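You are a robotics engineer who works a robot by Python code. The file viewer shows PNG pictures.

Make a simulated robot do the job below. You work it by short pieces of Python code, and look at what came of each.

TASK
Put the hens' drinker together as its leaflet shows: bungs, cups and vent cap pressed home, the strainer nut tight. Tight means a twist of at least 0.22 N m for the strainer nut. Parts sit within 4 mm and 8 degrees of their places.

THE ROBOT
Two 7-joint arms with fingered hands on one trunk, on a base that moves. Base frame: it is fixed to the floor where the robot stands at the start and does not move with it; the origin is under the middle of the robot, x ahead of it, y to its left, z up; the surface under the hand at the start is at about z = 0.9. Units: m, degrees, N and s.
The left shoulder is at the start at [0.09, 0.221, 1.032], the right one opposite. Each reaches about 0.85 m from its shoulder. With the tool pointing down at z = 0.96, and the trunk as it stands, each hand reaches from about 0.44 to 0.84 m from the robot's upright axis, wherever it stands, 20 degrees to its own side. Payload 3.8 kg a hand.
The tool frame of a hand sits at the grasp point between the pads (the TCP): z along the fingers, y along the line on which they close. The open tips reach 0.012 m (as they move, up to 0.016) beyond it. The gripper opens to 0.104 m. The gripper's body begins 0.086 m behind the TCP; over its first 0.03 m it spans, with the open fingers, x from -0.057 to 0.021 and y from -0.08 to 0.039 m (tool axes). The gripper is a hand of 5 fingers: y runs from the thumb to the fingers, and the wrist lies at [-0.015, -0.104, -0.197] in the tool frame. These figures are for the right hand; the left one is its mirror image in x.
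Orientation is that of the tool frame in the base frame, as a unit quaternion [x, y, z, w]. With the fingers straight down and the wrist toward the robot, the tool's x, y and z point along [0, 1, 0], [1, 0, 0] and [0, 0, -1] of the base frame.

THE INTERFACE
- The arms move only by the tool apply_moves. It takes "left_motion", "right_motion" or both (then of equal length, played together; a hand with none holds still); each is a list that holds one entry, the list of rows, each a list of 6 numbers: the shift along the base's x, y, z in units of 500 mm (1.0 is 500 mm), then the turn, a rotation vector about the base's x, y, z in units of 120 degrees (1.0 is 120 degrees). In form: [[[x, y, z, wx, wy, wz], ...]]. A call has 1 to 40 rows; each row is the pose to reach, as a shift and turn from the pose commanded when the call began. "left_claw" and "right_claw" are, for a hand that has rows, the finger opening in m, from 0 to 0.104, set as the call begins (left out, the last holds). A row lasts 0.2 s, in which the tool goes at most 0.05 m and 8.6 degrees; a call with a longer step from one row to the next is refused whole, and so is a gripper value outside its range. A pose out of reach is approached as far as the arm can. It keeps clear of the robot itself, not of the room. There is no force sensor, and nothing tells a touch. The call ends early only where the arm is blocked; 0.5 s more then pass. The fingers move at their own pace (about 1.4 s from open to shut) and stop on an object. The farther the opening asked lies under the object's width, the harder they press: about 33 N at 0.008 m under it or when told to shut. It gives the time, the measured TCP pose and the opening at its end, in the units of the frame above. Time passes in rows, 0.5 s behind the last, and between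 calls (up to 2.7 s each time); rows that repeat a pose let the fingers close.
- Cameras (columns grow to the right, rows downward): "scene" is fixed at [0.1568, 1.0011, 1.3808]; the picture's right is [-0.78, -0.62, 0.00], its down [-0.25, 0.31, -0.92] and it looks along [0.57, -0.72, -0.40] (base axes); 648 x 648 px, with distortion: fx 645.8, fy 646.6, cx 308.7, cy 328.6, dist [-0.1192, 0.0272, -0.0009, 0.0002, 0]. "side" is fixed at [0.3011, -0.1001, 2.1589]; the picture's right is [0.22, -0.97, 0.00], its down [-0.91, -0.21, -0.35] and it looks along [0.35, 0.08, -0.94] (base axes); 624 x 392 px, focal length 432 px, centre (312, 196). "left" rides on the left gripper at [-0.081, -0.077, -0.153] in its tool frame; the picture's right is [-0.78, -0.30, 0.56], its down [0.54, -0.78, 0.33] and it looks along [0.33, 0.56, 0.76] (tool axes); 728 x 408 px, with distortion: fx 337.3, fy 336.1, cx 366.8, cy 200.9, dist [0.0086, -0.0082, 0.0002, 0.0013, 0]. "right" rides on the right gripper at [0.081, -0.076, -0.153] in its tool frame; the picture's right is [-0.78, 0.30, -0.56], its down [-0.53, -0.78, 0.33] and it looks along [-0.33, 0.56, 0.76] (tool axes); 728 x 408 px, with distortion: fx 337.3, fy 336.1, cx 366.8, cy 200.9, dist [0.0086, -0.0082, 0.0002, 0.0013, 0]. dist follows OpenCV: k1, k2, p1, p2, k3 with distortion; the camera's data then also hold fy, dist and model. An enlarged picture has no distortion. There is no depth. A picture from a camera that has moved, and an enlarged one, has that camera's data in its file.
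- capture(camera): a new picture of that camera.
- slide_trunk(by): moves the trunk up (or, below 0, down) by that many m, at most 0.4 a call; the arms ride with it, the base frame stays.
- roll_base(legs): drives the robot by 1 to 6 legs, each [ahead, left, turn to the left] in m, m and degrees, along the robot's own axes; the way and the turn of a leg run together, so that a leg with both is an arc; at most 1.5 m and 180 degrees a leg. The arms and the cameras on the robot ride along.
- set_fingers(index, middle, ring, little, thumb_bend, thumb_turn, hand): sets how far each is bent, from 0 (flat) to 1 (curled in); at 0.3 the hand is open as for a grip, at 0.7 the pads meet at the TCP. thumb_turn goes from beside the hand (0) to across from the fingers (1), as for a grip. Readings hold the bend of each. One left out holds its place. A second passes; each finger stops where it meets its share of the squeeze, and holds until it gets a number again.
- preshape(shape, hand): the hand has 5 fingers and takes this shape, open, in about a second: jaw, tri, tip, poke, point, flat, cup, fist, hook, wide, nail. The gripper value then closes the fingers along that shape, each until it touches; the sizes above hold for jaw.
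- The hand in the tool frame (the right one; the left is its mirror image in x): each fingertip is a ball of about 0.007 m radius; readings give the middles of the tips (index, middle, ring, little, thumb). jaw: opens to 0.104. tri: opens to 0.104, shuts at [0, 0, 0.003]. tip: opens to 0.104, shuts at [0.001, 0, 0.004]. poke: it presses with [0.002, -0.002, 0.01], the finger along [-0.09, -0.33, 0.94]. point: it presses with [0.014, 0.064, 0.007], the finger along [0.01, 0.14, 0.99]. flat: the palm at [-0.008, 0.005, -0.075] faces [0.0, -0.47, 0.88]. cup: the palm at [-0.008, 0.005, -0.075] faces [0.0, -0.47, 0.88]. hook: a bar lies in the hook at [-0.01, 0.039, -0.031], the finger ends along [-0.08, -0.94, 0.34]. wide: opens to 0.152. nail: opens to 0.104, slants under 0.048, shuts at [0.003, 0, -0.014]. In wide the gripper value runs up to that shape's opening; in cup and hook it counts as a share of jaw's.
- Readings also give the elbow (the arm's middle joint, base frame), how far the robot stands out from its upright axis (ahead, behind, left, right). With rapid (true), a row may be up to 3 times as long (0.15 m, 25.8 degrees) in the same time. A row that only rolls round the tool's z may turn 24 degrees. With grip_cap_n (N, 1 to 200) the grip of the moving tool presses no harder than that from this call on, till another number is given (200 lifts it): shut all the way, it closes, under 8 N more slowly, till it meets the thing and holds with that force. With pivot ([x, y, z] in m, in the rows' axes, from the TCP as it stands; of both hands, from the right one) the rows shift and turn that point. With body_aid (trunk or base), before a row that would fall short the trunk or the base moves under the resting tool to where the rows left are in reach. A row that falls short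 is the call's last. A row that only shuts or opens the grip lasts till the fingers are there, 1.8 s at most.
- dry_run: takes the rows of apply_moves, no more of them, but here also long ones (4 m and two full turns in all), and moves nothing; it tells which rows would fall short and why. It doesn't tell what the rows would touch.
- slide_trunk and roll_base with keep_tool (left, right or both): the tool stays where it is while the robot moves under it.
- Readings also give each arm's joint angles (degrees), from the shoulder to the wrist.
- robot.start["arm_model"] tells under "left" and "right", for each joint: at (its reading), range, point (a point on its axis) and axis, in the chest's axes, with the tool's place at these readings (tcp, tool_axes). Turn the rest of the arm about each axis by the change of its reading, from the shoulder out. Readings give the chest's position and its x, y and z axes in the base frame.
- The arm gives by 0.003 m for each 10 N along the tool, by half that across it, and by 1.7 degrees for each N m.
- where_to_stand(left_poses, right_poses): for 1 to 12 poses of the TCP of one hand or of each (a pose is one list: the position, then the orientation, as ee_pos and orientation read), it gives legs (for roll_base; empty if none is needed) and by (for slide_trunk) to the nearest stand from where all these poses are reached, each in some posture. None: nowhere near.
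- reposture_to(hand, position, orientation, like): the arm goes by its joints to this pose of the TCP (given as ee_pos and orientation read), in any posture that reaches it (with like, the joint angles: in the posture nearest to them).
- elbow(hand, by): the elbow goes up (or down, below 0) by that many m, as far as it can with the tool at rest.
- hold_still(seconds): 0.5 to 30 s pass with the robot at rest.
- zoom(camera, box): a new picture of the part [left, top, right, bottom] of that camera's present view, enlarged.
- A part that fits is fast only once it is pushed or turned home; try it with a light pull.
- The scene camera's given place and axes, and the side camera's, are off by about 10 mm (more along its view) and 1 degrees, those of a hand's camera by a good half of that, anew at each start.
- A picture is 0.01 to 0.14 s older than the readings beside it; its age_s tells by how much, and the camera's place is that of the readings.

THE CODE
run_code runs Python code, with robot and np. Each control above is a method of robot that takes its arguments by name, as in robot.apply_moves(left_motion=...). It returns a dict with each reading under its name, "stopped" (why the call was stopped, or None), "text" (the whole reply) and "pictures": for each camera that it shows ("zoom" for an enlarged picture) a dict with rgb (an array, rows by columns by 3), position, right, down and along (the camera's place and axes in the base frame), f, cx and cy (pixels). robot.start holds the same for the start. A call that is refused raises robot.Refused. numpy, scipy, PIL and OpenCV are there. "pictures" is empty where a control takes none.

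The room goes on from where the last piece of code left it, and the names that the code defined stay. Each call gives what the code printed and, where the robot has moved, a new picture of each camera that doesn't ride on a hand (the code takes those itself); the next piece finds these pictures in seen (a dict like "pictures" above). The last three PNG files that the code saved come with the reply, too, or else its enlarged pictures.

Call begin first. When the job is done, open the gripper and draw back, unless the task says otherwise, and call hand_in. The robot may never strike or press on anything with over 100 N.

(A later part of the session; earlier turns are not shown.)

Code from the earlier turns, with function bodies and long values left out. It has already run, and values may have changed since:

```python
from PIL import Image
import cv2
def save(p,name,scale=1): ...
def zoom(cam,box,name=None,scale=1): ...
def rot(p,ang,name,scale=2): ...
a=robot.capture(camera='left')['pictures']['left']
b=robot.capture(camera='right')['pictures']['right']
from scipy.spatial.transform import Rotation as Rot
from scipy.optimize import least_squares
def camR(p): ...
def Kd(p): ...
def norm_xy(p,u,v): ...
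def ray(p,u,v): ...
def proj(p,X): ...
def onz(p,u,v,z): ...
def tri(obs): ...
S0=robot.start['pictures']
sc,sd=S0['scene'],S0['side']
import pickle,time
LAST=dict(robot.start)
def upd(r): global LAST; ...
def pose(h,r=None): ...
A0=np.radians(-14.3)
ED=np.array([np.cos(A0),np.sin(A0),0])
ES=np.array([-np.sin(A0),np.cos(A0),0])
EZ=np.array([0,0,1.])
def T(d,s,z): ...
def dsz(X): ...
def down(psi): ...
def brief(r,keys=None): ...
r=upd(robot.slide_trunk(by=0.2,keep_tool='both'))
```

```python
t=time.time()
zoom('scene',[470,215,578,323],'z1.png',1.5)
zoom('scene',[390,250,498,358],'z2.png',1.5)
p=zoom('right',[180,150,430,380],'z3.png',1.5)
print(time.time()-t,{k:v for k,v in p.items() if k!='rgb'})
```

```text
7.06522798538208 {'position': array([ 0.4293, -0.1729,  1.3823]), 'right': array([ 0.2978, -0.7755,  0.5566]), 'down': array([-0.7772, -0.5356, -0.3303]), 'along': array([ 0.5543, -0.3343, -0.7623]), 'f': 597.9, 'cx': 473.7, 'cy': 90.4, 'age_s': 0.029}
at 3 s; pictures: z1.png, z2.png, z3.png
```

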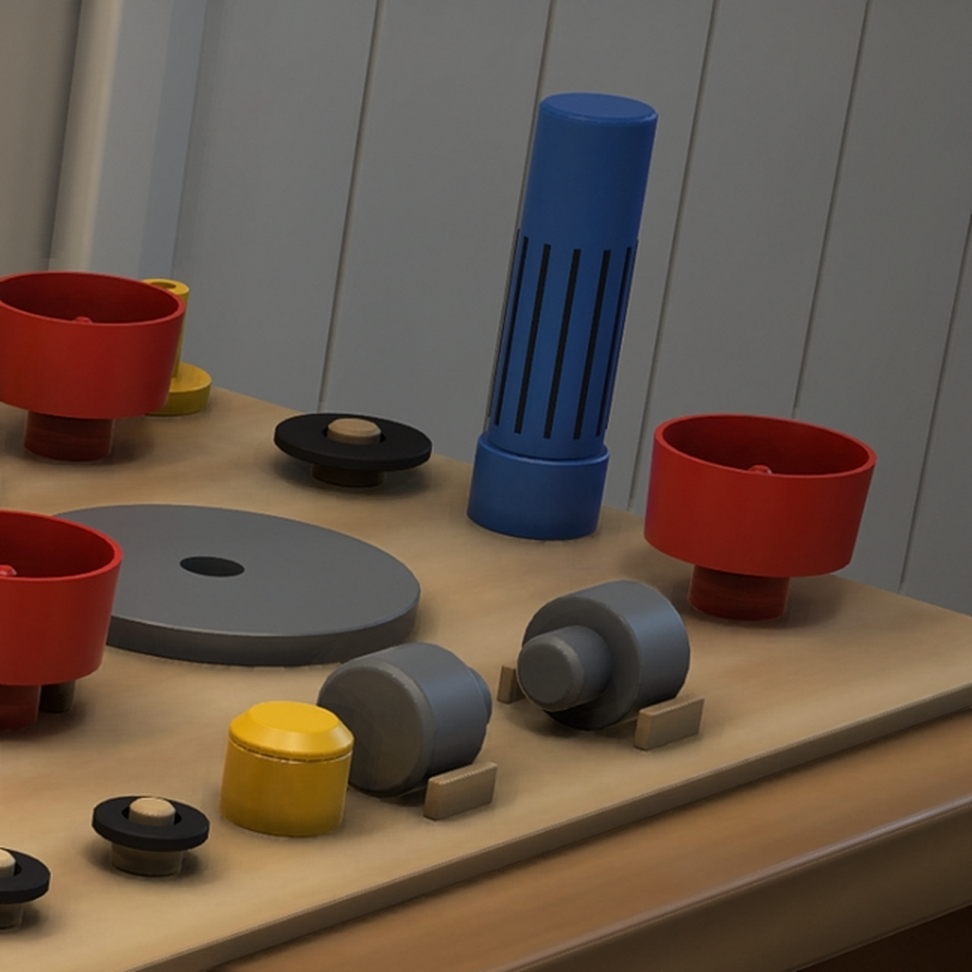

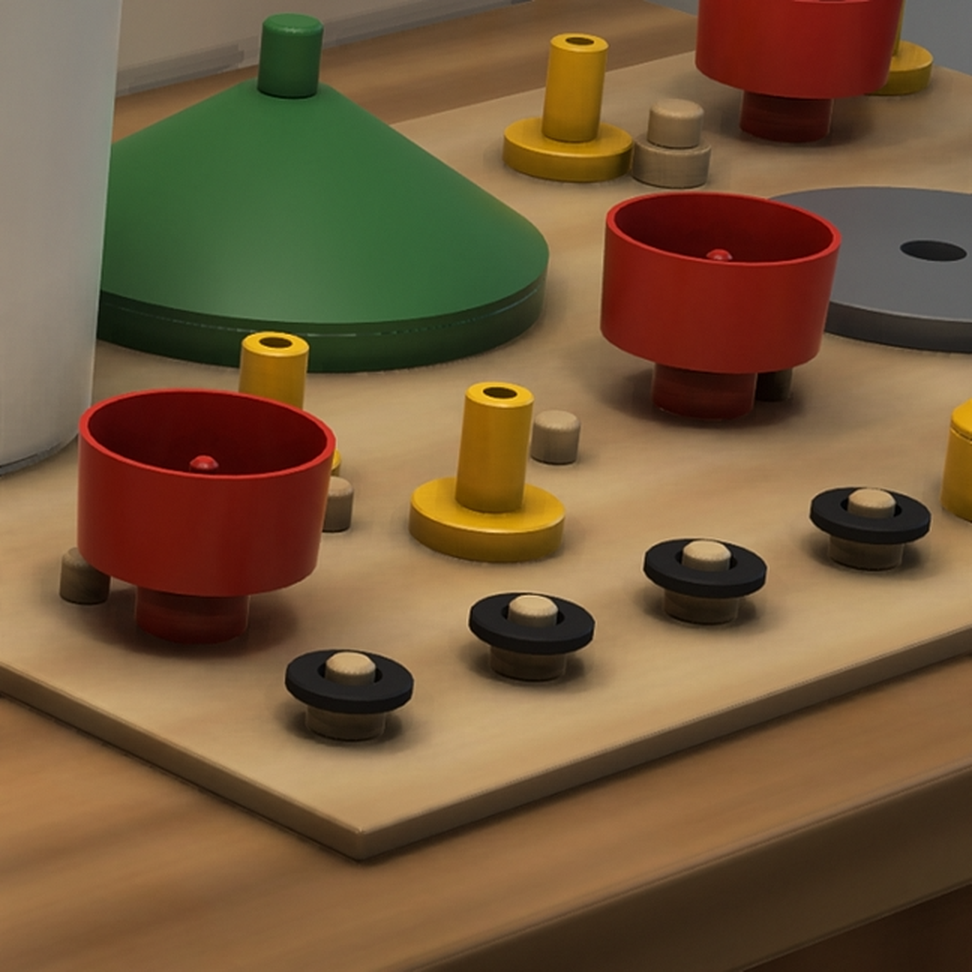

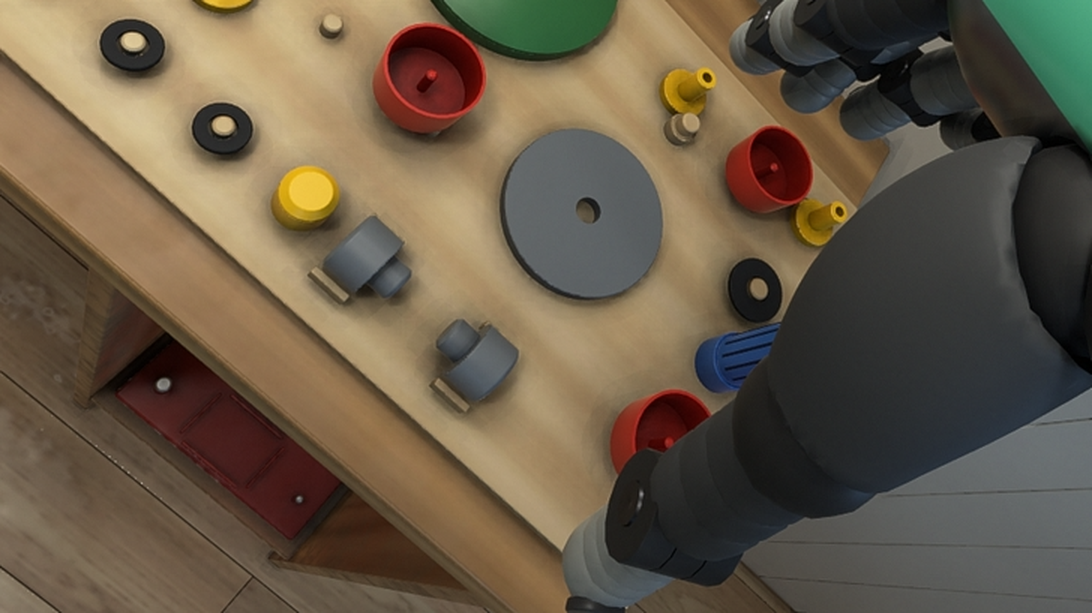

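```python
CMD={h:pose(h) for h in('left','right')}
def sync(h=None):
    for k in([h] if h else['left','right']): CMD[k]=pose(k)
def interp(p0,R0,wps,v,w):
    out=[]
    for p1,R1 in wps:
        p1=np.array(p1,float);rv=(R1*R0.inv()).as_rotvec()
        n=max(1,int(np.ceil(max(np.linalg.norm(p1-p0)/v,np.degrees(np.linalg.norm(rv))/w)-1e-9)))
        for i in range(1,n+1):
            f=i/n; out.append((p0+(p1-p0)*f,Rot.from_rotvec(rv*f)*R0))
        p0,R0=p1,R1
    return out
def torows(ps,p0,R0):
    return [[float(x) for x in np.r_[(p-p0)/0.5,np.degrees((R*R0.inv()).as_rotvec())/120]] for p,R in ps]
def err(h):
    p,R=pose(h);return (p-CMD[h][0])*1000,np.degrees((R*CMD[h][1].inv()).as_rotvec())
def move(h,wps,claw=None,v=0.03,w=7,hold=0,quiet=False,**kw):
    if isinstance(wps,tuple): wps=[wps]
    ps=interp(*CMD[h],wps,v,w); ps+= [ps[-1]]*hold
    r=None
    while ps:
        ch,ps=ps[:40],ps[40:]
        a={h+'_motion':[torows(ch,*CMD[h])]}
        if claw is not None: a[h+'_claw']=float(claw); claw=None
        r=upd(robot.apply_moves(**a,**kw)); CMD[h]=ch[-1]
        if r.get('stopped'):
            print(r['text'][:600]); sync(h); break
    if not quiet:
        e=err(h);print(h,'dsz',dsz(pose(h)[0]),'err mm',e[0].round(1),'deg',e[1].round(2),'w',LAST[h+'_gripper_width'],'q',LAST[h+'_joint angles'])
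    return r
def dry(h,wps):
    if isinstance(wps,tuple): wps=[wps]
    p0,R0=CMD[h]
    r=robot.dry_run(**{h+'_motion':[torows([(np.array(p),R) for p,R in wps],p0,R0)]}); return r['text']
def cap(cam):
    r=robot.capture(camera=cam); p=dict(r['pictures'][cam]);p['cam']=cam
    if cam in('left','right'): p['tool']=pose(cam);p['cmd']=CMD[cam]
    return p
def zoom(cam,box,name=None,scale=1):
    r=robot.zoom(camera=cam,box=[int(round(b)) for b in box]); p=dict(r['pictures']['zoom']);p['cam']=cam
    if cam in('left','right'): p['tool']=pose(cam);p['cmd']=CMD[cam]
    if name: save(p,name,scale)
    return p
CAL=[cap('right'),cap('left')]
wps=[(T(0.58,-0.15,1.14),down(-14)),(T(0.62,-0.25,1.14),down(-50)),(T(0.62,0.0,1.16),down(25)),(T(0.60,-0.05,1.14),down(-14))]
print(dry('right',wps))
r=move('right',wps[0]); print(r.keys(), r['pictures'].keys()); print(r['text'])
CAL.append(cap('right')); save(CAL[-1],'z1.png')
```

```text
every row is in reach
right fingertips at the last pose, as now bent (base frame): [[0.627, -0.205, 1.139], [0.624, -0.222, 1.138], [0.619, -0.238, 1.142], [0.614, -0.252, 1.161], [0.512, -0.182, 1.14]]
right dsz [ 0.5806 -0.1504  1.1423] err mm [ 0.5 -0.6  2.3] deg [-0.23  0.11  0.1 ] w 0.1039 q [94.8, 65.9, -77.6, 108.7, -115.5, 82.5, -124.2]
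dict_keys(['stopped', 'text', 'clock', 'left_ee_pos', 'left_orientation', 'left_gripper_width', 'left_shape', 'left_bend', 'left_fingertips', 'left_joint angles', 'left_elbow', 'right_ee_pos', 'right_orientation', 'right_gripper_width', 'right_shape', 'right_bend', 'right_fingertips', 'right_joint angles', 'right_elbow', "right joints allow a turn about the tool's z of", 'trunk travel left (down, up)', 'robot x, y, heading', 'stands out', 'chest position', 'chest axes', 'pictures']) dict_keys([])
clock: 5.3
left_ee_pos: [0.4974, 0.1623, 1.214]
left_orientation: [0.706, 0.708, -0.001, 0.0]
left_gripper_width: 0.1035
left_shape: jaw
left_bend: [0.3, 0.3, 0.3, 0.3, 0.3, 0.97]
left_fingertips: [[-0.0057, 0.0578, 0.0026], [0.0117, 0.0593, 0.0041], [0.0281, 0.0601, -0.0007], [0.0434, 0.0572, -0.0194], [-0.0002, -0.0593, 0.0022]]
left_joint angles: [102.4, 51.7, -73.6, 110.0, 72.6, -90.5, 55.8]
left_elbow: [0.2231, 0.4321, 1.2939]
right_ee_pos: [0.5255, -0.2892, 1.1423]
right_orientation: [0.787, 0.616, -0.002, 0.001]
right_gripper_width: 0.1039
right_shape: jaw
right_bend: [0.3, 0.3, 0.3, 0.3, 0.3, 0.97]
right_fingertips: [[0.006, 0.0578, 0.0023], [-0.0115, 0.0597, 0.0043], [-0.028, 0.0596, -0.0006], [-0.0426, 0.0569, -0.0191], [-0.0001, -0.0592, 0.0022]]
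right_joint angles: [94.8, 65.9, -77.6, 108.7, -115.5, 82.5, -124.2]
right_elbow: [0.1701, -0.4754, 1.262]
right joints allow a turn about the tool's z of: [130.0, -30.0]
trunk travel left (down, up): [-0.325, 0.131]
robot x, y, heading: [-0.0015, -0.0026, -0.2]
stands out: [0.599, 0.316, 0.505, 0.546]
chest position: [-0.0159, 0.0008, 1.253]
chest axes: [[0.9988, 0.0, -0.0481], [0.0, 1.0, 0.0001], [0.0481, -0.0001, 0.9988]]
at 5 s; pictures: scene, side, z1.png
```

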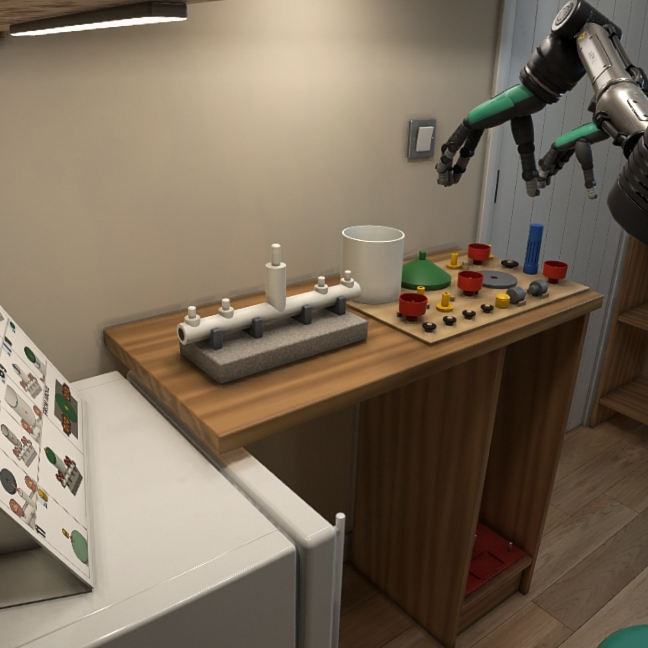

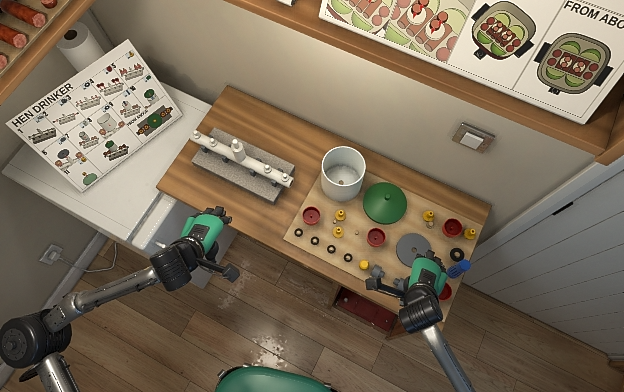

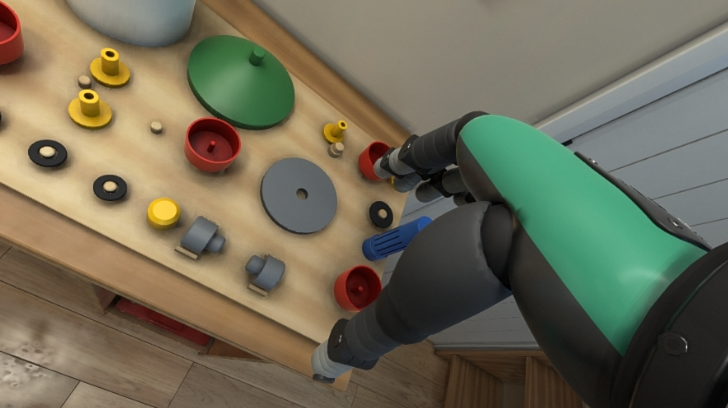

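```python
wps=[(T(0.60,-0.25,1.14),down(-14)),(T(0.62,-0.2,1.14),down(-60)),(T(0.66,-0.15,1.15),down(-110)),(T(0.66,-0.05,1.16),down(-60)),(T(0.62,-0.02,1.15),down(-14)),(T(0.64,-0.10,1.16),down(15)),(T(0.58,-0.1,1.08),down(-14))]
print(dry('right',wps))
for wp in wps:
    move('right',wp,hold=2); CAL.append(cap('right'))
def mosaic(ps,name,cols=2,scale=1):
    ims=[np.asarray(p['rgb'] if isinstance(p,dict) else p) for p in ps]
    H=max(i.shape[0] for i in ims);W=max(i.shape[1] for i in ims)
    rows=(len(ims)+cols-1)//cols
    M=np.zeros((rows*H,cols*W,3),np.uint8)
    for k,i in enumerate(ims): M[(k//cols)*H:(k//cols)*H+i.shape[0],(k%cols)*W:(k%cols)*W+i.shape[1]]=i
    save({'rgb':M},name,scale)
mosaic(CAL[3:],'z1.png')
```

```text
every row is in reach
right fingertips at the last pose, as now bent (base frame): [[0.595, -0.248, 1.079], [0.592, -0.265, 1.078], [0.588, -0.281, 1.082], [0.582, -0.295, 1.101], [0.48, -0.226, 1.08]]
right dsz [ 0.6021 -0.2516  1.1414] err mm [ 1.6 -2.   1.4] deg [-0.23  0.11  0.1 ] w 0.1039 q [92.6, 76.7, -75.4, 103.4, -110.9, 75.8, -139.0]
right dsz [ 0.6204 -0.1998  1.1415] err mm [0.4 0.1 1.5] deg [ 0.08  0.14 -0.23] w 0.1039 q [97.6, 54.3, -81.9, 92.2, -124.4, 104.6, -90.3]
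right dsz [ 0.6586 -0.1502  1.15  ] err mm [-1.4  0.2  0. ] deg [ 0.34 -0.06  0.08] w 0.1039 q [100.9, 17.3, -95.3, 35.5, -114.6, 116.3, -61.0]
right dsz [ 0.659  -0.0506  1.1616] err mm [-1.1 -0.3  1.6] deg [ 0.08  0.14 -0.09] w 0.1039 q [104.0, 24.7, -95.3, 64.8, -116.8, 99.6, -84.8]
right dsz [ 0.6197 -0.0189  1.1515] err mm [-0.   1.1  1.5] deg [-0.16  0.02  0.35] w 0.1039 q [105.9, 40.9, -95.9, 90.3, -113.1, 76.7, -114.0]
right dsz [ 0.6407 -0.0997  1.1604] err mm [0.7 0.1 0.4] deg [-0.18  0.14  0.44] w 0.1039 q [102.7, 54.9, -90.3, 86.5, -95.7, 63.6, -161.5]
right dsz [ 0.5803 -0.1     1.0806] err mm [ 0.3 -0.   0.6] deg [0.02 0.16 0.19] w 0.1039 q [98.9, 59.0, -96.9, 108.1, -121.0, 72.4, -111.2]
at 20 s; pictures: scene, side, z1.png
```

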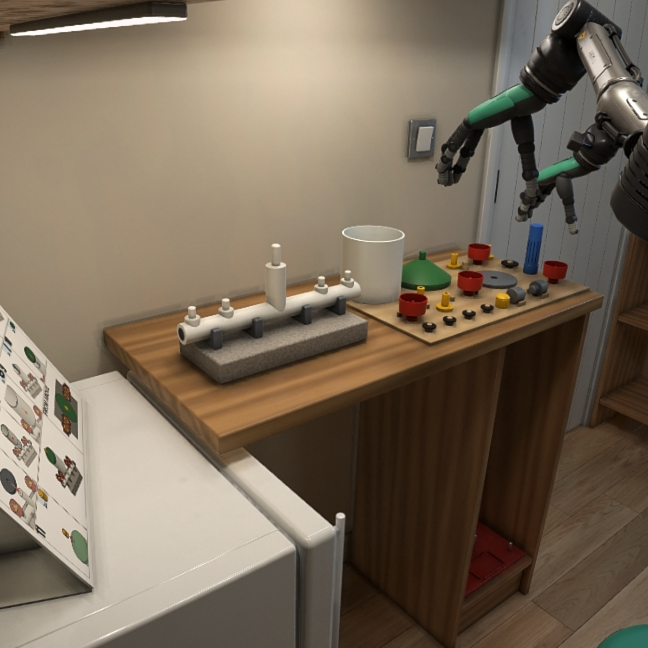

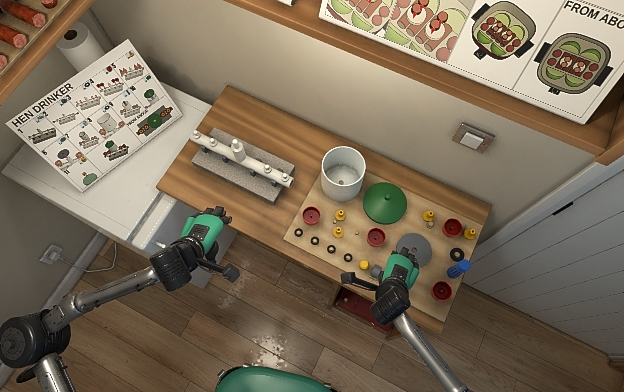

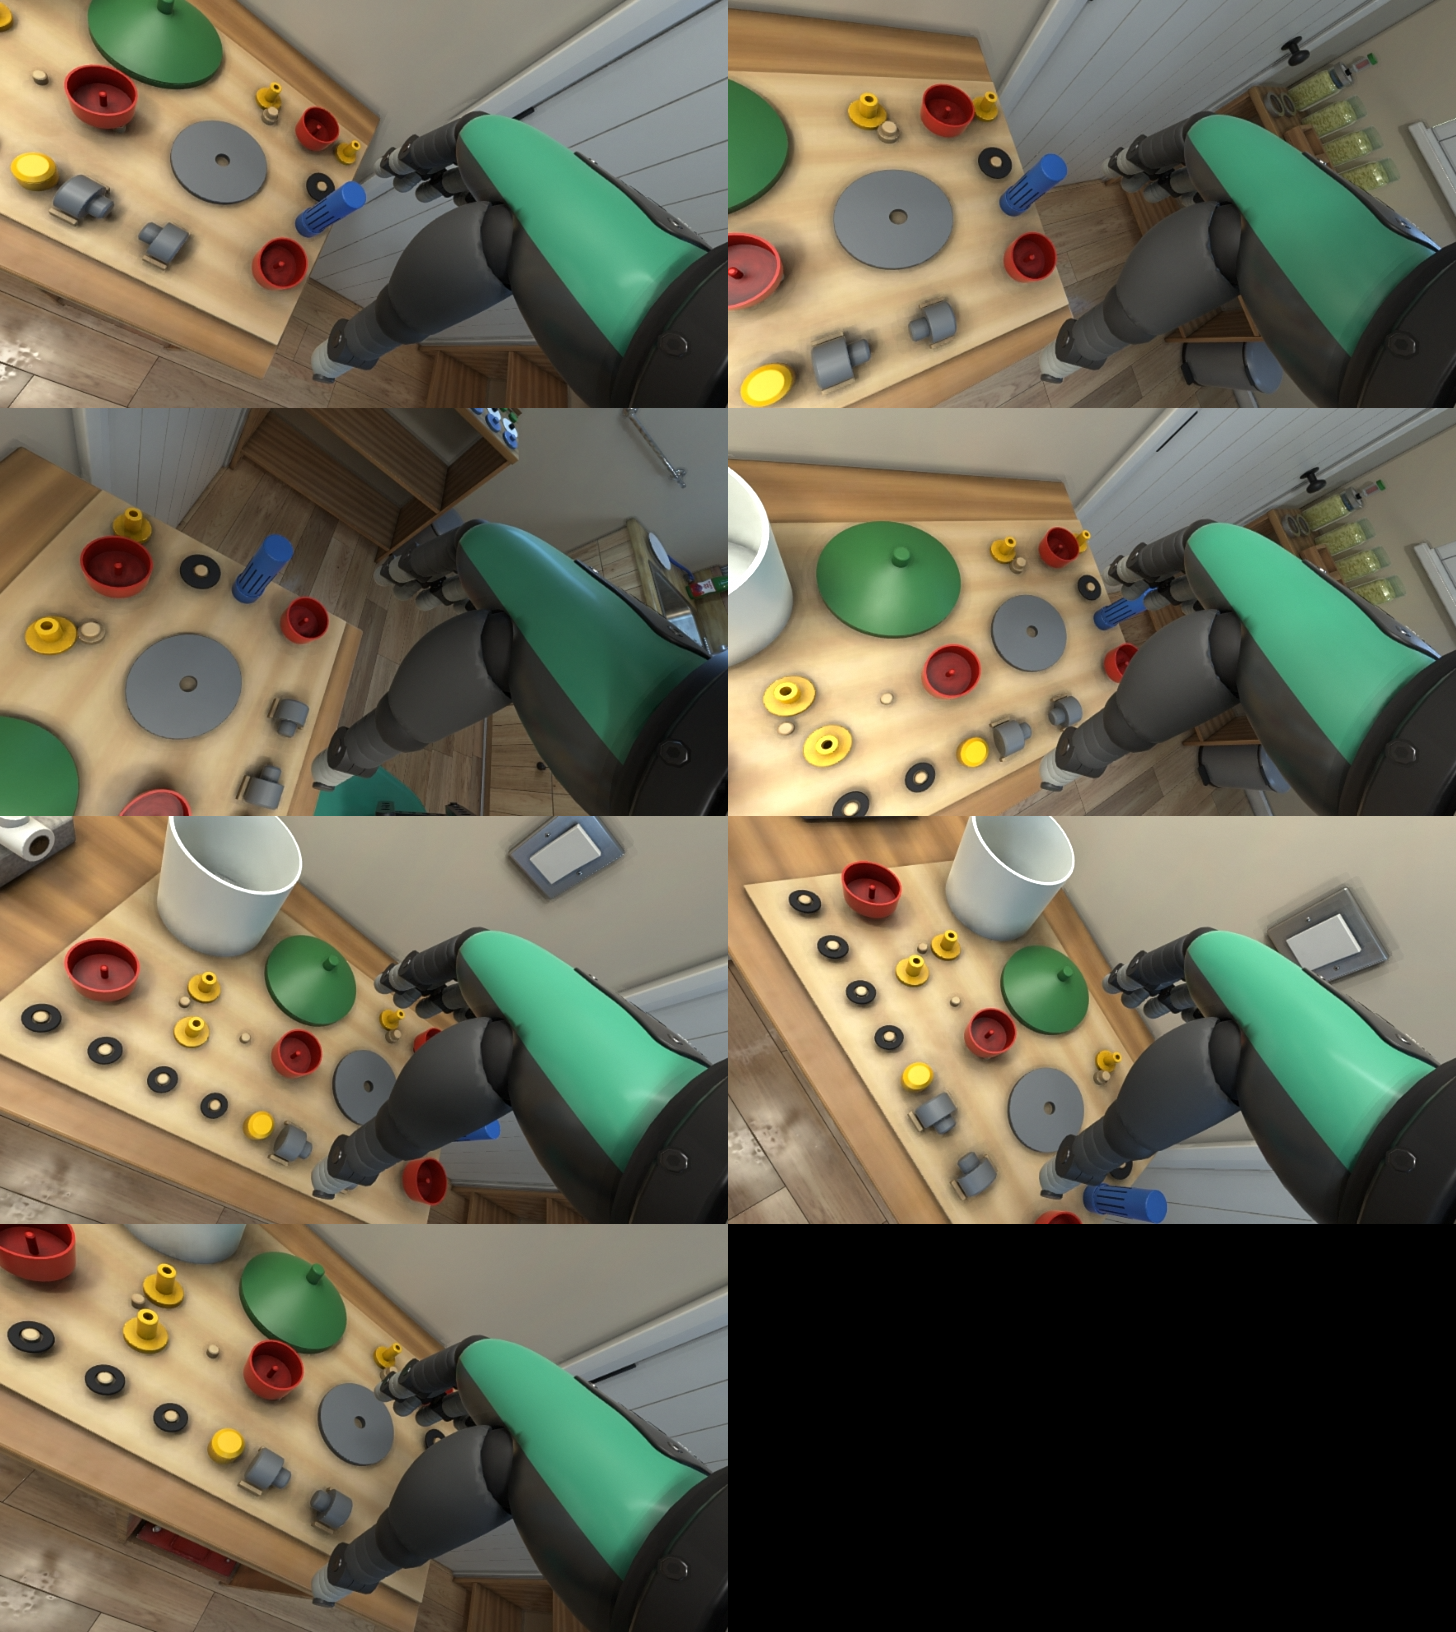

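```python
move('right',(T(0.52,-0.2,1.2),down(-14)))
wps=[(T(0.58,0.20,1.16),down(-14)),(T(0.62,0.1,1.15),down(0)),(T(0.64,0.15,1.16),down(35)),(T(0.66,0.36,1.2),down(50)),(T(0.62,0.48,1.18),down(10)),(T(0.62,0.58,1.16),down(-14)),(T(0.58,0.45,1.12),down(-14)),(T(0.50,0.3,1.2),down(-14))]
print(dry('left',wps))
for wp in wps:
    move('left',wp,hold=2); CAL.append(cap('left'))
mosaic(CAL[10:],'z1.png')
```

```text
right dsz [ 0.5192 -0.2005  1.2014] err mm [-0.9 -0.3  1.4] deg [-0.07  0.09  0.19] w 0.1039 q [109.9, 79.2, -86.2, 119.9, -106.3, 85.1, -126.5]
left hand would fall short: row 4, 5, 6, 7 (row 4: the arm is stretched; short by 0.118 m and 8.0 degrees; another posture of the arm reaches the last pose; with body_aid the robot looks for a place from which the rows are in reach)
left fingertips at the last pose, as now bent (base frame): [[0.613, 0.148, 1.198], [0.618, 0.164, 1.197], [0.623, 0.18, 1.201], [0.624, 0.196, 1.22], [0.501, 0.182, 1.198]]
left dsz [0.58   0.1987 1.1598] err mm [-0.3 -1.2 -0.2] deg [ 0.16 -0.02  0.03] w 0.1035 q [91.2, 25.9, -75.4, 78.6, 63.6, -74.6, 38.4]
left dsz [0.6177 0.1012 1.1508] err mm [-1.9  1.7  0.8] deg [-0.08 -0.08 -0.08] w 0.1035 q [93.1, 3.4, -78.2, 59.3, 54.6, -79.3, 55.4]
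left dsz [0.6391 0.1514 1.1615] err mm [-0.5  1.5  1.5] deg [-0.05 -0.1   0.08] w 0.1035 q [98.9, -12.1, -83.7, 28.5, 53.1, -88.2, 73.9]
left dsz [0.648  0.2478 1.1786] err mm [ -39.4 -105.7  -21.4] deg [-0.07  0.15 -8.16] w 0.1035 q [101.2, -12.3, -81.3, 12.1, 51.8, -84.5, 64.9]
left dsz [0.6081 0.3651 1.1599] err mm [ -39.9 -108.4  -20.1] deg [-0.15 -0.18 -8.22] w 0.1035 q [92.3, 32.0, -75.5, 62.9, 63.9, -71.5, 32.8]
left dsz [0.6076 0.464  1.1392] err mm [ -40.6 -109.4  -20.8] deg [ 0.16 -0.02 -8.43] w 0.1035 q [90.2, 28.9, -65.4, 33.4, 82.0, -66.9, -21.7]
left dsz [0.5671 0.337  1.0994] err mm [ -40.4 -106.3  -20.6] deg [ 0.3  -0.2  -8.17] w 0.1035 q [83.8, 41.8, -73.5, 77.1, 73.5, -63.2, 12.7]
left dsz [0.4888 0.186  1.1784] err mm [ -39.  -107.7  -21.6] deg [ 0.   -0.   -8.17] w 0.1035 q [91.7, 39.1, -73.5, 102.7, 69.3, -77.8, 41.1]
at 35 s; pictures: scene, side, z1.png
```

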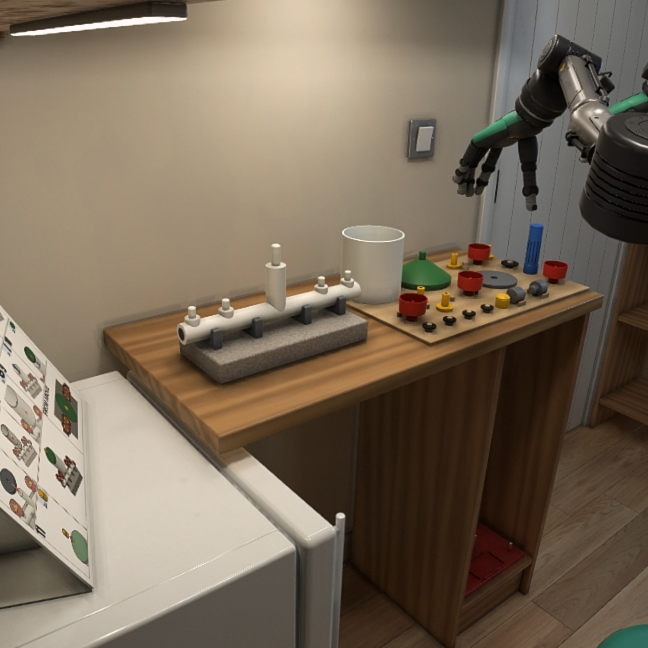

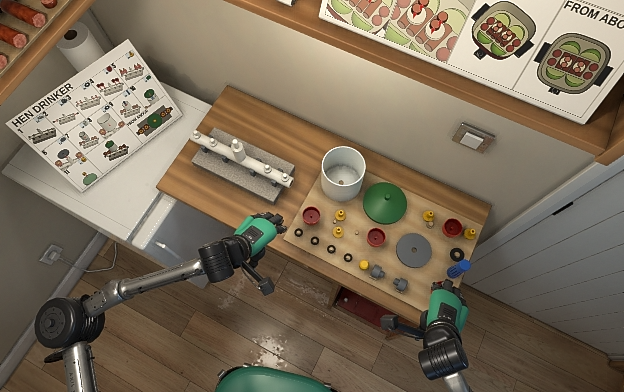

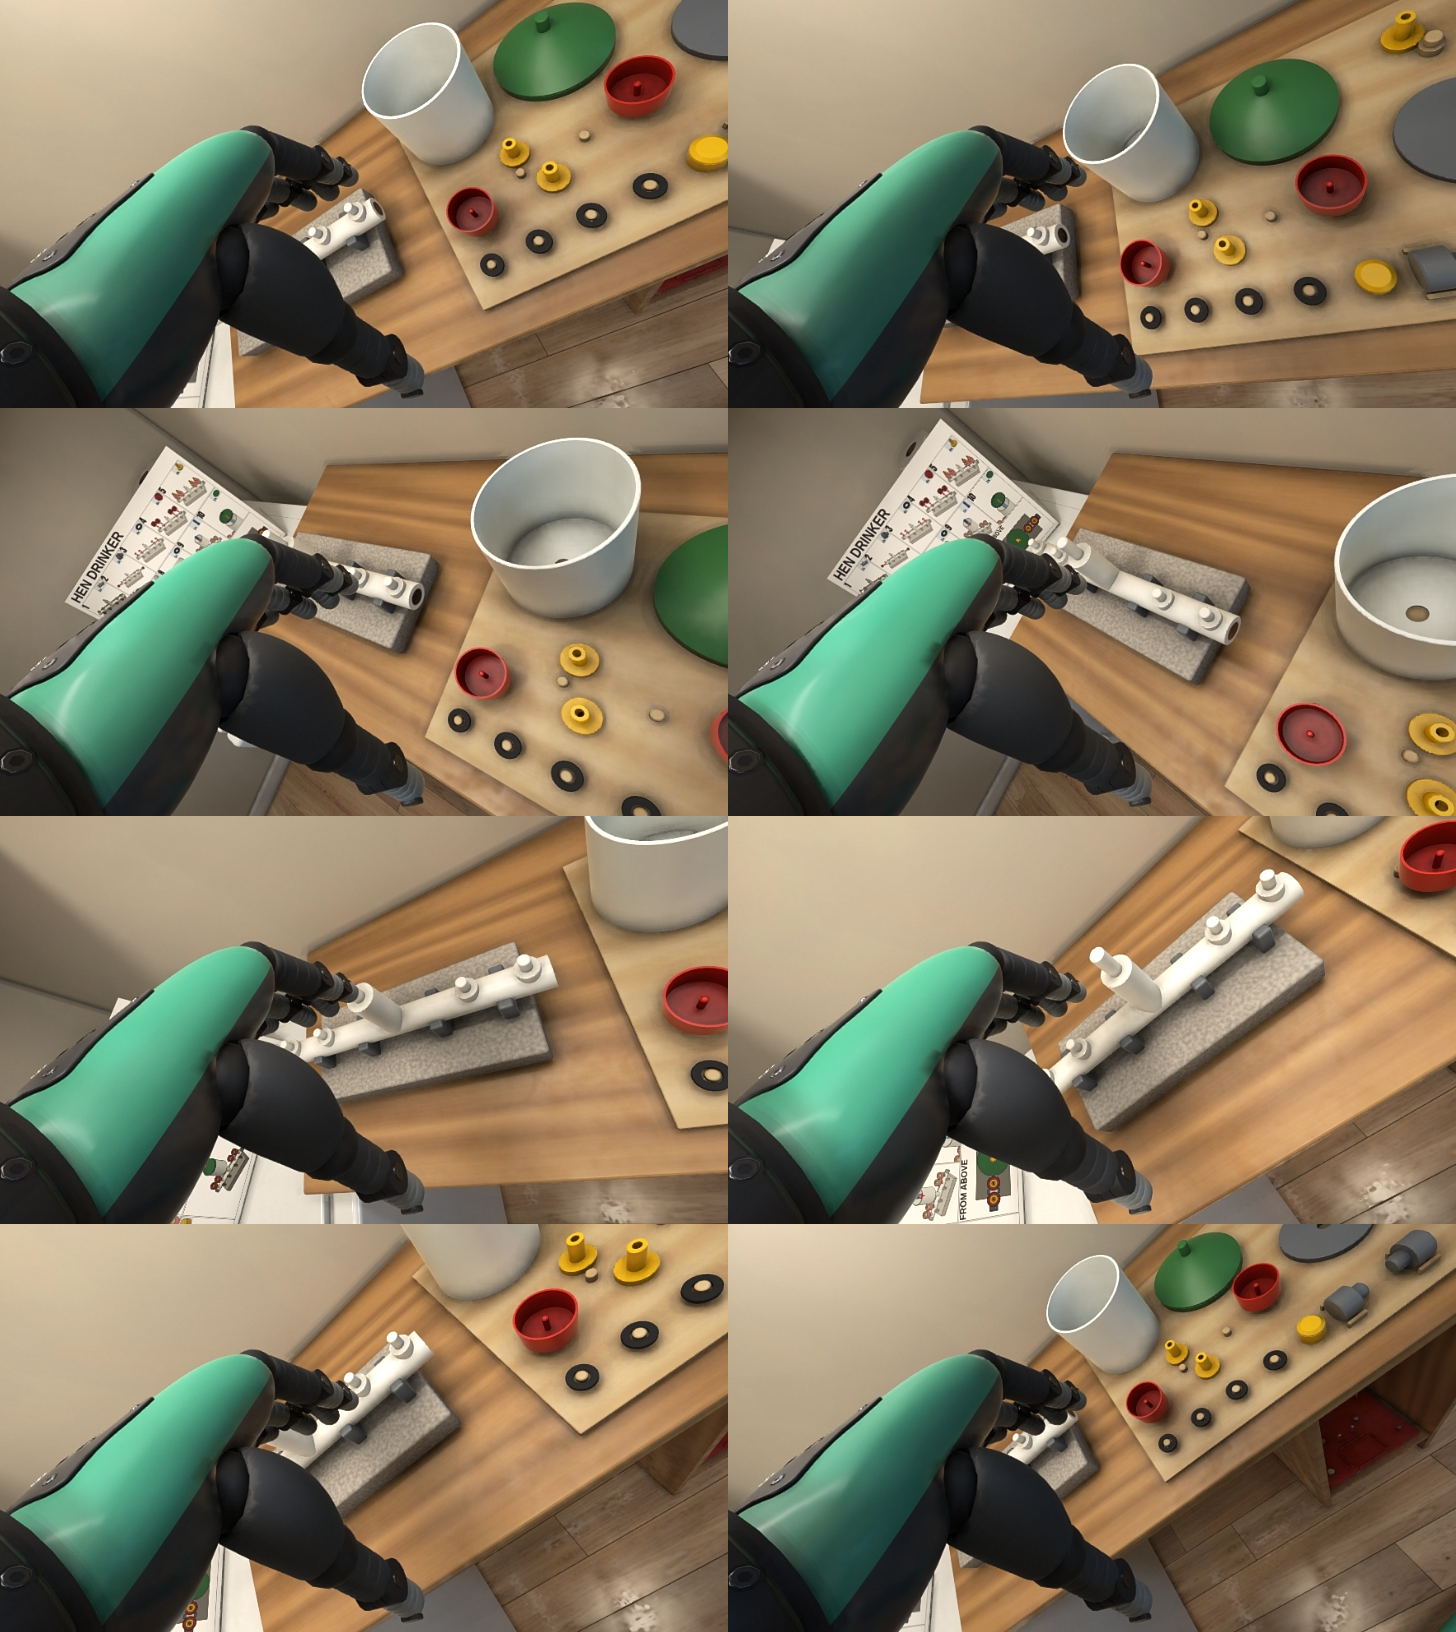

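```python
sync('left')
for p in CAL[13:]: p['cmd']=None
class Short(Exception): pass
def move(h,wps,claw=None,v=0.03,w=7,hold=0,quiet=False,check=True,tol=0.006,**kw):
    if isinstance(wps,tuple): wps=[wps]
    if check:
        t=dry(h,wps)
        if not t.startswith('every row is in reach'): raise Short(t)
    ps=interp(*CMD[h],wps,v,w); ps+= [ps[-1]]*hold
    r=None
    while ps:
        ch,ps=ps[:40],ps[40:]
        a={h+'_motion':[torows(ch,*CMD[h])]}
        if claw is not None: a[h+'_claw']=float(claw); claw=None
        r=upd(robot.apply_moves(**a,**kw)); CMD[h]=ch[-1]
        e=err(h)
        if r.get('stopped') or 'short' in r['text'] or np.linalg.norm(e[0])>tol*1000 or np.linalg.norm(e[1])>4:
            print('\n'.join(l for l in r['text'].split('\n') if not l.startswith(('left_','right_','chest','trunk','stands'))));print('err',e)
            if r.get('stopped') or 'short' in r['text']: sync(h)
            raise Short('move off')
    if not quiet:
        e=err(h);print(h,'dsz',dsz(pose(h)[0]),'err mm',e[0].round(1),'deg',e[1].round(2),'w',LAST[h+'_gripper_width'],'q',LAST[h+'_joint angles'])
    return r
FIX=[zoom('scene',[470,215,578,323]),zoom('scene',[390,250,498,358]),zoom('scene',[170,240,290,360]),zoom('scene',[260,220,410,370]),
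     zoom('side',[180,120,300,200]),zoom('side',[280,180,400,280]),zoom('side',[360,200,490,310])]
mosaic(FIX[4:],'z1.png',cols=2)
mosaic(FIX[:4],'z2.png',cols=2)
```

```text
at 35 s; pictures: z1.png, z2.png
```

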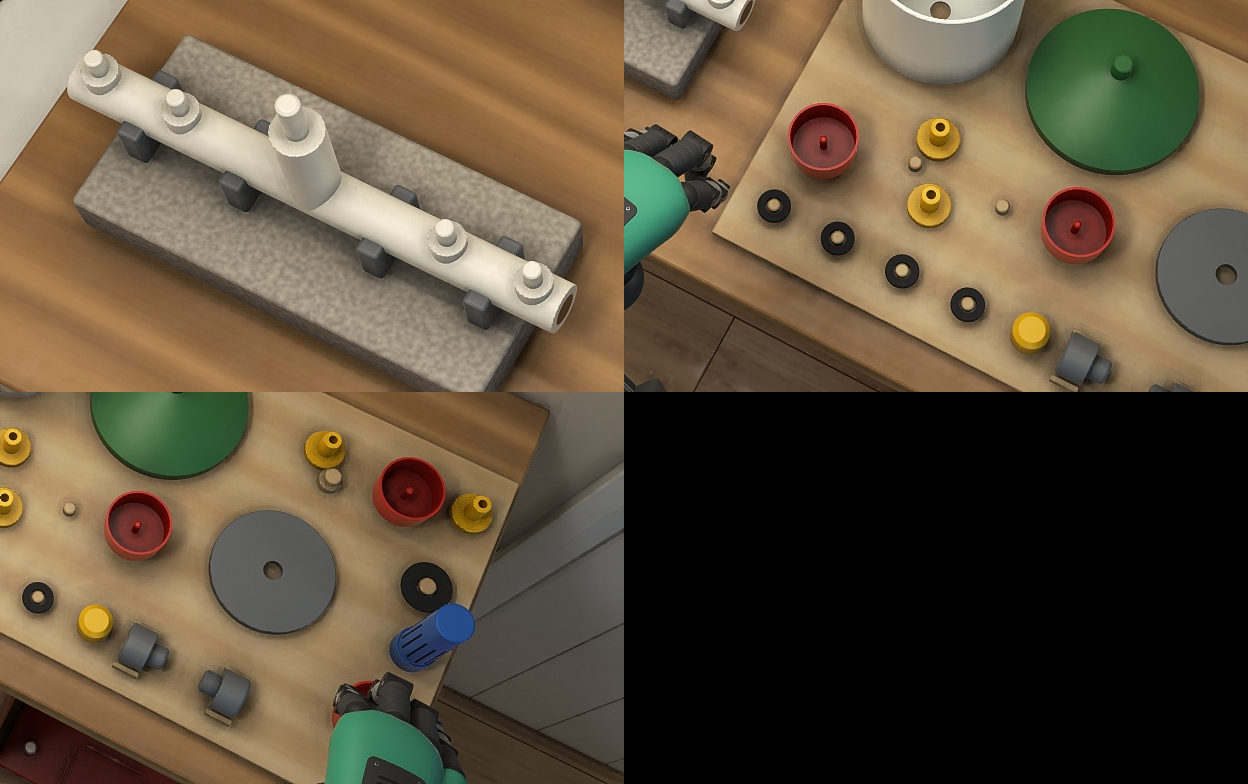

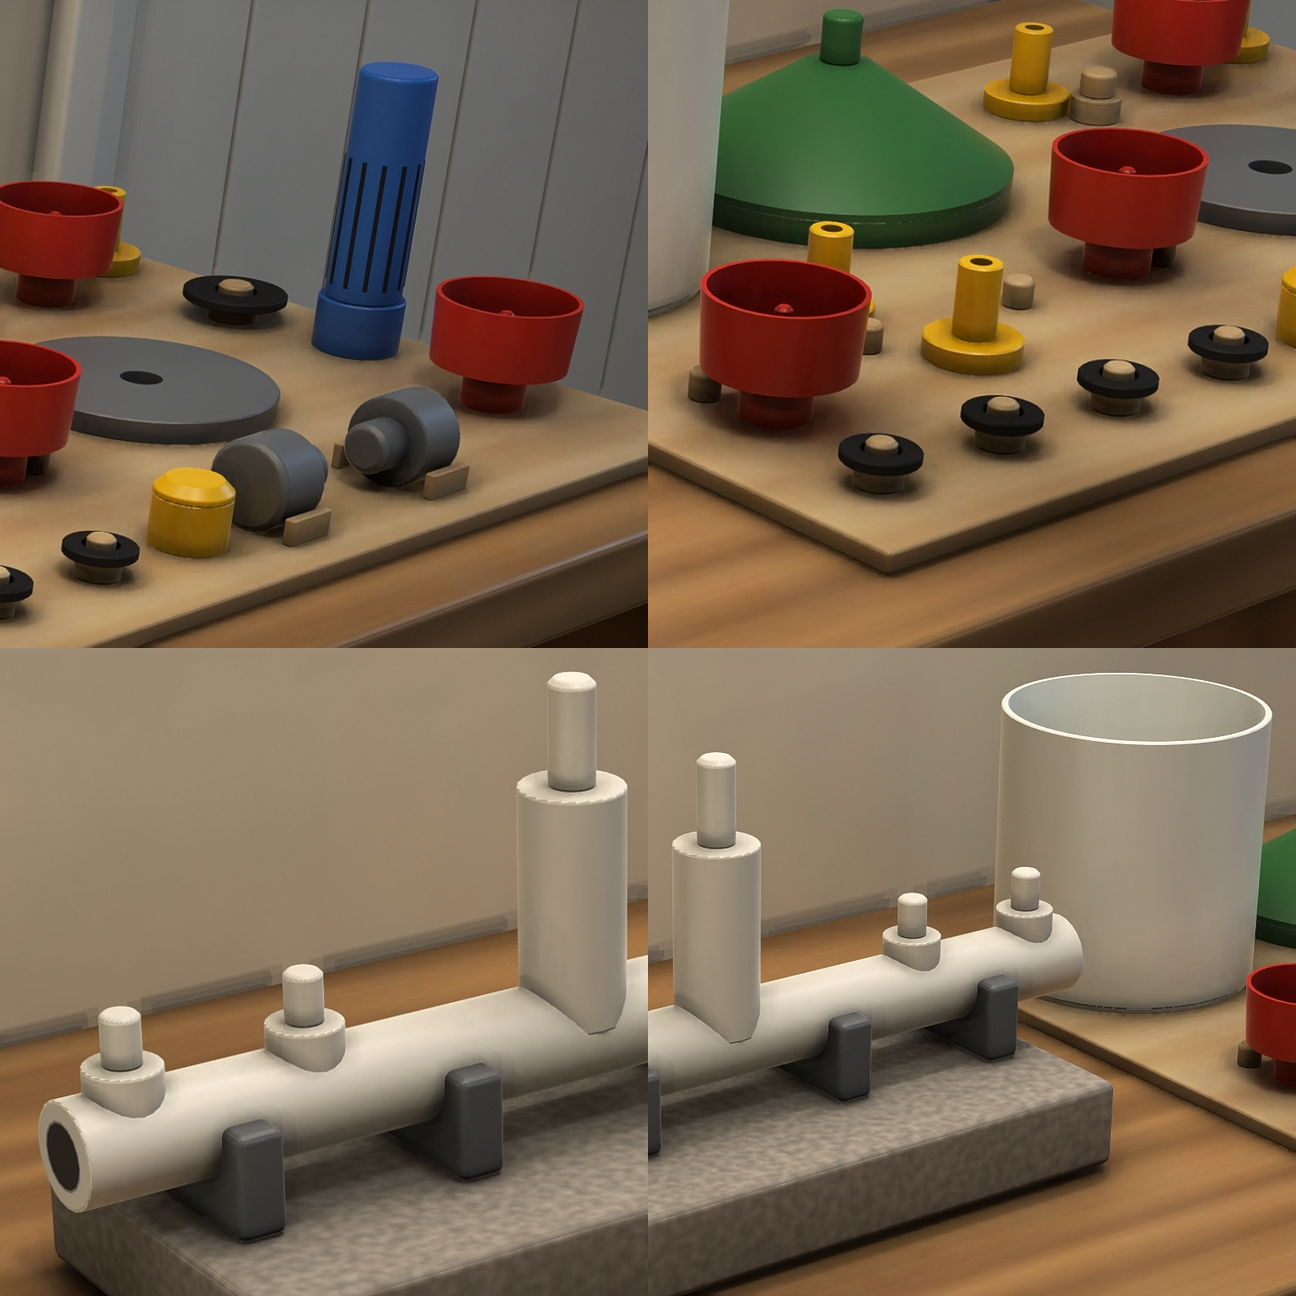

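```python
PICS=CAL+FIX
OB={
0:dict(W1=(77,100),W2=(114,134),W3=(149,167),W4=(183,198),F1=(205,105),F2=(184,133),L=(308,117),V=(215,222),D=(320,228),F3=(363,179),W5=(384,258)),
1:dict(W1=(543,156),W2=(592,139),W3=(646,120),W4=(708,98),F1=(586,52),F2=(620,75),R=(308,110),S4=(430,90),S3=(392,109)),
2:dict(W3=(47,152),W4=(110,186),F1=(109,54),F2=(88,96),L=(258,54),V=(164,211),D=(302,193),F3=(342,125),W5=(383,212)),
3:dict(V=(33,166),D=(222,159),F3=(276,87),F4=(355,145),W5=(322,186),N=(352,195)),
4:dict(F3=(869,100),F4=(992,98),W5=(997,163),D=(898,216),N=(1051,168),V=(766,385)),
5:dict(F3=(46,625),F4=(133,513),W5=(201,570),D=(188,683),N=(278,548)),
6:dict(F1=(786,691),F2=(826,744),W3=(850,808),W4=(920,777),V=(973,753),D=(1032,631),L=(902,553),F3=(1009,542),W5=(1091,587)),
7:dict(W1=(40,1016),W2=(104,1049),W3=(162,1078),W4=(214,1104),F1=(207,977),F2=(195,1024),V=(261,1125),D=(368,1085),L=(333,961),F3=(400,1012)),
8:dict(W1=(804,900),W2=(832,945),W3=(860,991),W4=(889,1036),F1=(949,935),F2=(914,963),V=(918,1074),D=(1049,1108),L=(1066,973),F3=(1115,1055)),
9:dict(W2=(30,1334),W3=(104,1377),W4=(171,1415),F1=(165,1270),F2=(148,1316),V=(228,1442),D=(359,1421),L=(317,1270),F3=(396,1347)),
10:dict(W1=(491,264),W2=(538,240),W3=(591,214),W4=(650,184),F1=(510,144),F2=(551,168),L=(541,19),V=(711,149),S4=(349,205),S3=(312,233)),
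11:dict(W1=(1150,317),W2=(1195,309),W3=(1248,300),W4=(1310,290),F1=(1197,205),F2=(1225,244),L=(1259,82),V=(1378,274),F3=(1407,17),S4=(1034,231)),
12:dict(W1=(458,719),W2=(507,744),W3=(566,775),F1=(577,653),F2=(579,713),S4=(391,581)),
13:dict(W1=(1269,777),F1=(1442,731),F2=(1441,803),S4=(1204,609),S3=(1157,593),R=(1064,543)),
14:dict(W1=(711,1074),S4=(525,962),S3=(461,983),S2=(319,1033)),
15:dict(S4=(1268,877),S3=(1213,922),R=(1097,954),S2=(1071,1045)),
16:dict(W1=(582,1375),W2=(639,1333),W3=(702,1285),F1=(574,1238),F2=(637,1245),S4=(394,1337),S3=(349,1378)),
17:dict(W1=(1167,1442),W2=(1200,1416),W3=(1236,1388),W4=(1275,1359),F1=(1172,1345),F2=(1203,1357),L=(1183,1245),V=(1311,1325)),
18:dict(W4=(102,538),V=(195,478),D=(142,378),W5=(236,285),N=(400,72)),
19:dict(W1=(882,441),W2=(1005,403),W3=(1121,366),W4=(1230,332),F1=(831,228),F2=(981,262),F3=(1034,28),L=(844,16),D=(1271,167)),
20:dict(S1=(119,1012),S2=(303,970),R=(571,679)),
21:dict(R=(716,758),S3=(912,898),S4=(1026,871)),
22:dict(S1=(92,59),S2=(175,98),R=(288,103),S3=(445,228),S4=(533,270)),
23:dict(W1=(773,204),W2=(837,237),W3=(902,270),W4=(968,304),F1=(940,127),F2=(930,194),L=(1123,64),V=(1031,328),D=(1226,274)),
24:dict(W4=(37,596),V=(95,620),D=(273,570),F3=(333,440),F4=(482,504),W5=(427,586),N=(456,622),F1=(13,436)),
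}
obs=[]
for i,d in OB.items():
    H,W=PICS[i]['rgb'].shape[:2]
    for k,(u,v) in d.items(): obs.append((i,k,u%W,v%H))
names=sorted({o[1] for o in obs})
X0={k:tri([(PICS[i],u,v) for i,kk,u,v in obs if kk==k])[0] for k in names}
cams=['left','right','scene','side']
def corr(p,c,e=None):
    q=dict(p);R=camR(p);pos=np.array(p['position'],float)
    if e is not None:  # error of the tool pose, about the TCP, base axes
        tp=p['tool'][0];Q=Rot.from_rotvec(e[3:]).as_matrix();pos=tp+Q@(pos-tp)+e[:3];R=R@Q.T
    pos=pos+R.T@c[:3];R=Rot.from_rotvec(c[3:]).as_matrix()@R
    q['position']=pos;q['right'],q['down'],q['along']=R;return q
NH=len(CAL)
def unpack(x):
    C={c:x[6*i:6*i+6] for i,c in enumerate(cams)};E=x[24:24+6*NH].reshape(-1,6);X=dict(zip(names,x[24+6*NH:].reshape(-1,3)));return C,E,X
def res(x):
    C,E,X=unpack(x);out=[]
    for i,d in OB.items():
        q=corr(PICS[i],C[PICS[i]['cam']],E[i] if i<NH else None)
        oo=[o for o in obs if o[0]==i]
        out.append(((proj(q,[X[o[1]] for o in oo])-np.array([o[2:] for o in oo]))/(0.6 if i<NH else 1.0)).ravel())
    for c in cams: out.append(C[c]/np.r_[[0.006 if c in('left','right') else 0.012]*3,[0.012]*3])
    out.append((E/np.r_[[0.0007]*3,[0.002]*3]).ravel())
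    return np.concatenate(out)
x0=np.r_[np.zeros(24+6*NH),np.concatenate([X0[k] for k in names])]
sol=least_squares(res,x0,loss='soft_l1',x_scale=0.001,max_nfev=30)
C,E,X=unpack(sol.x);r=res(sol.x)[:2*len(obs)]
print('rms',r.std(),np.abs(r).max())
for c in cams: print(c,C[c][:3]*1000,np.degrees(C[c][3:]))
print(E.std(0)*1000)
for k in names: print(k,dsz(X[k]))
```

```text
rms 1.0009891343742694 5.386359587589122
left [-1.0111  4.5834  1.452 ] [-0.05    0.0172 -0.0644]
right [ 2.2556  7.1835 -2.6221] [ 0.177  -0.0153 -0.3925]
scene [-2.4763 13.5389 -4.4547] [-0.3395 -0.6641  0.8079]
side [ -6.2553   7.0897 -12.3661] [-0.5033 -0.1345 -0.2253]
[0.4521 0.4911 0.6818 0.8939 0.7485 1.4529]
D [ 0.7221 -0.1501  0.9184]
F1 [0.7219 0.0916 0.9431]
F2 [0.6702 0.0745 0.9425]
F3 [ 0.8409 -0.1499  0.9432]
F4 [ 0.8442 -0.2813  0.943 ]
L [ 0.8189 -0.0136  0.9757]
N [ 0.7113 -0.2763  1.0237]
R [0.7314 0.4382 1.0827]
S1 [0.7318 0.5946 1.0095]
S2 [0.7319 0.5341 1.0092]
S3 [0.7298 0.3425 1.0093]
S4 [0.7297 0.2815 1.008 ]
V [ 0.6132 -0.0358  0.933 ]
W1 [0.6148 0.1802 0.9226]
W2 [0.614  0.1251 0.9226]
W3 [0.6131 0.07   0.9229]
W4 [0.6125 0.0147 0.9226]
W5 [ 0.7652 -0.2681  0.9241]
at 35 s; pictures: none, as the robot has not moved
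```

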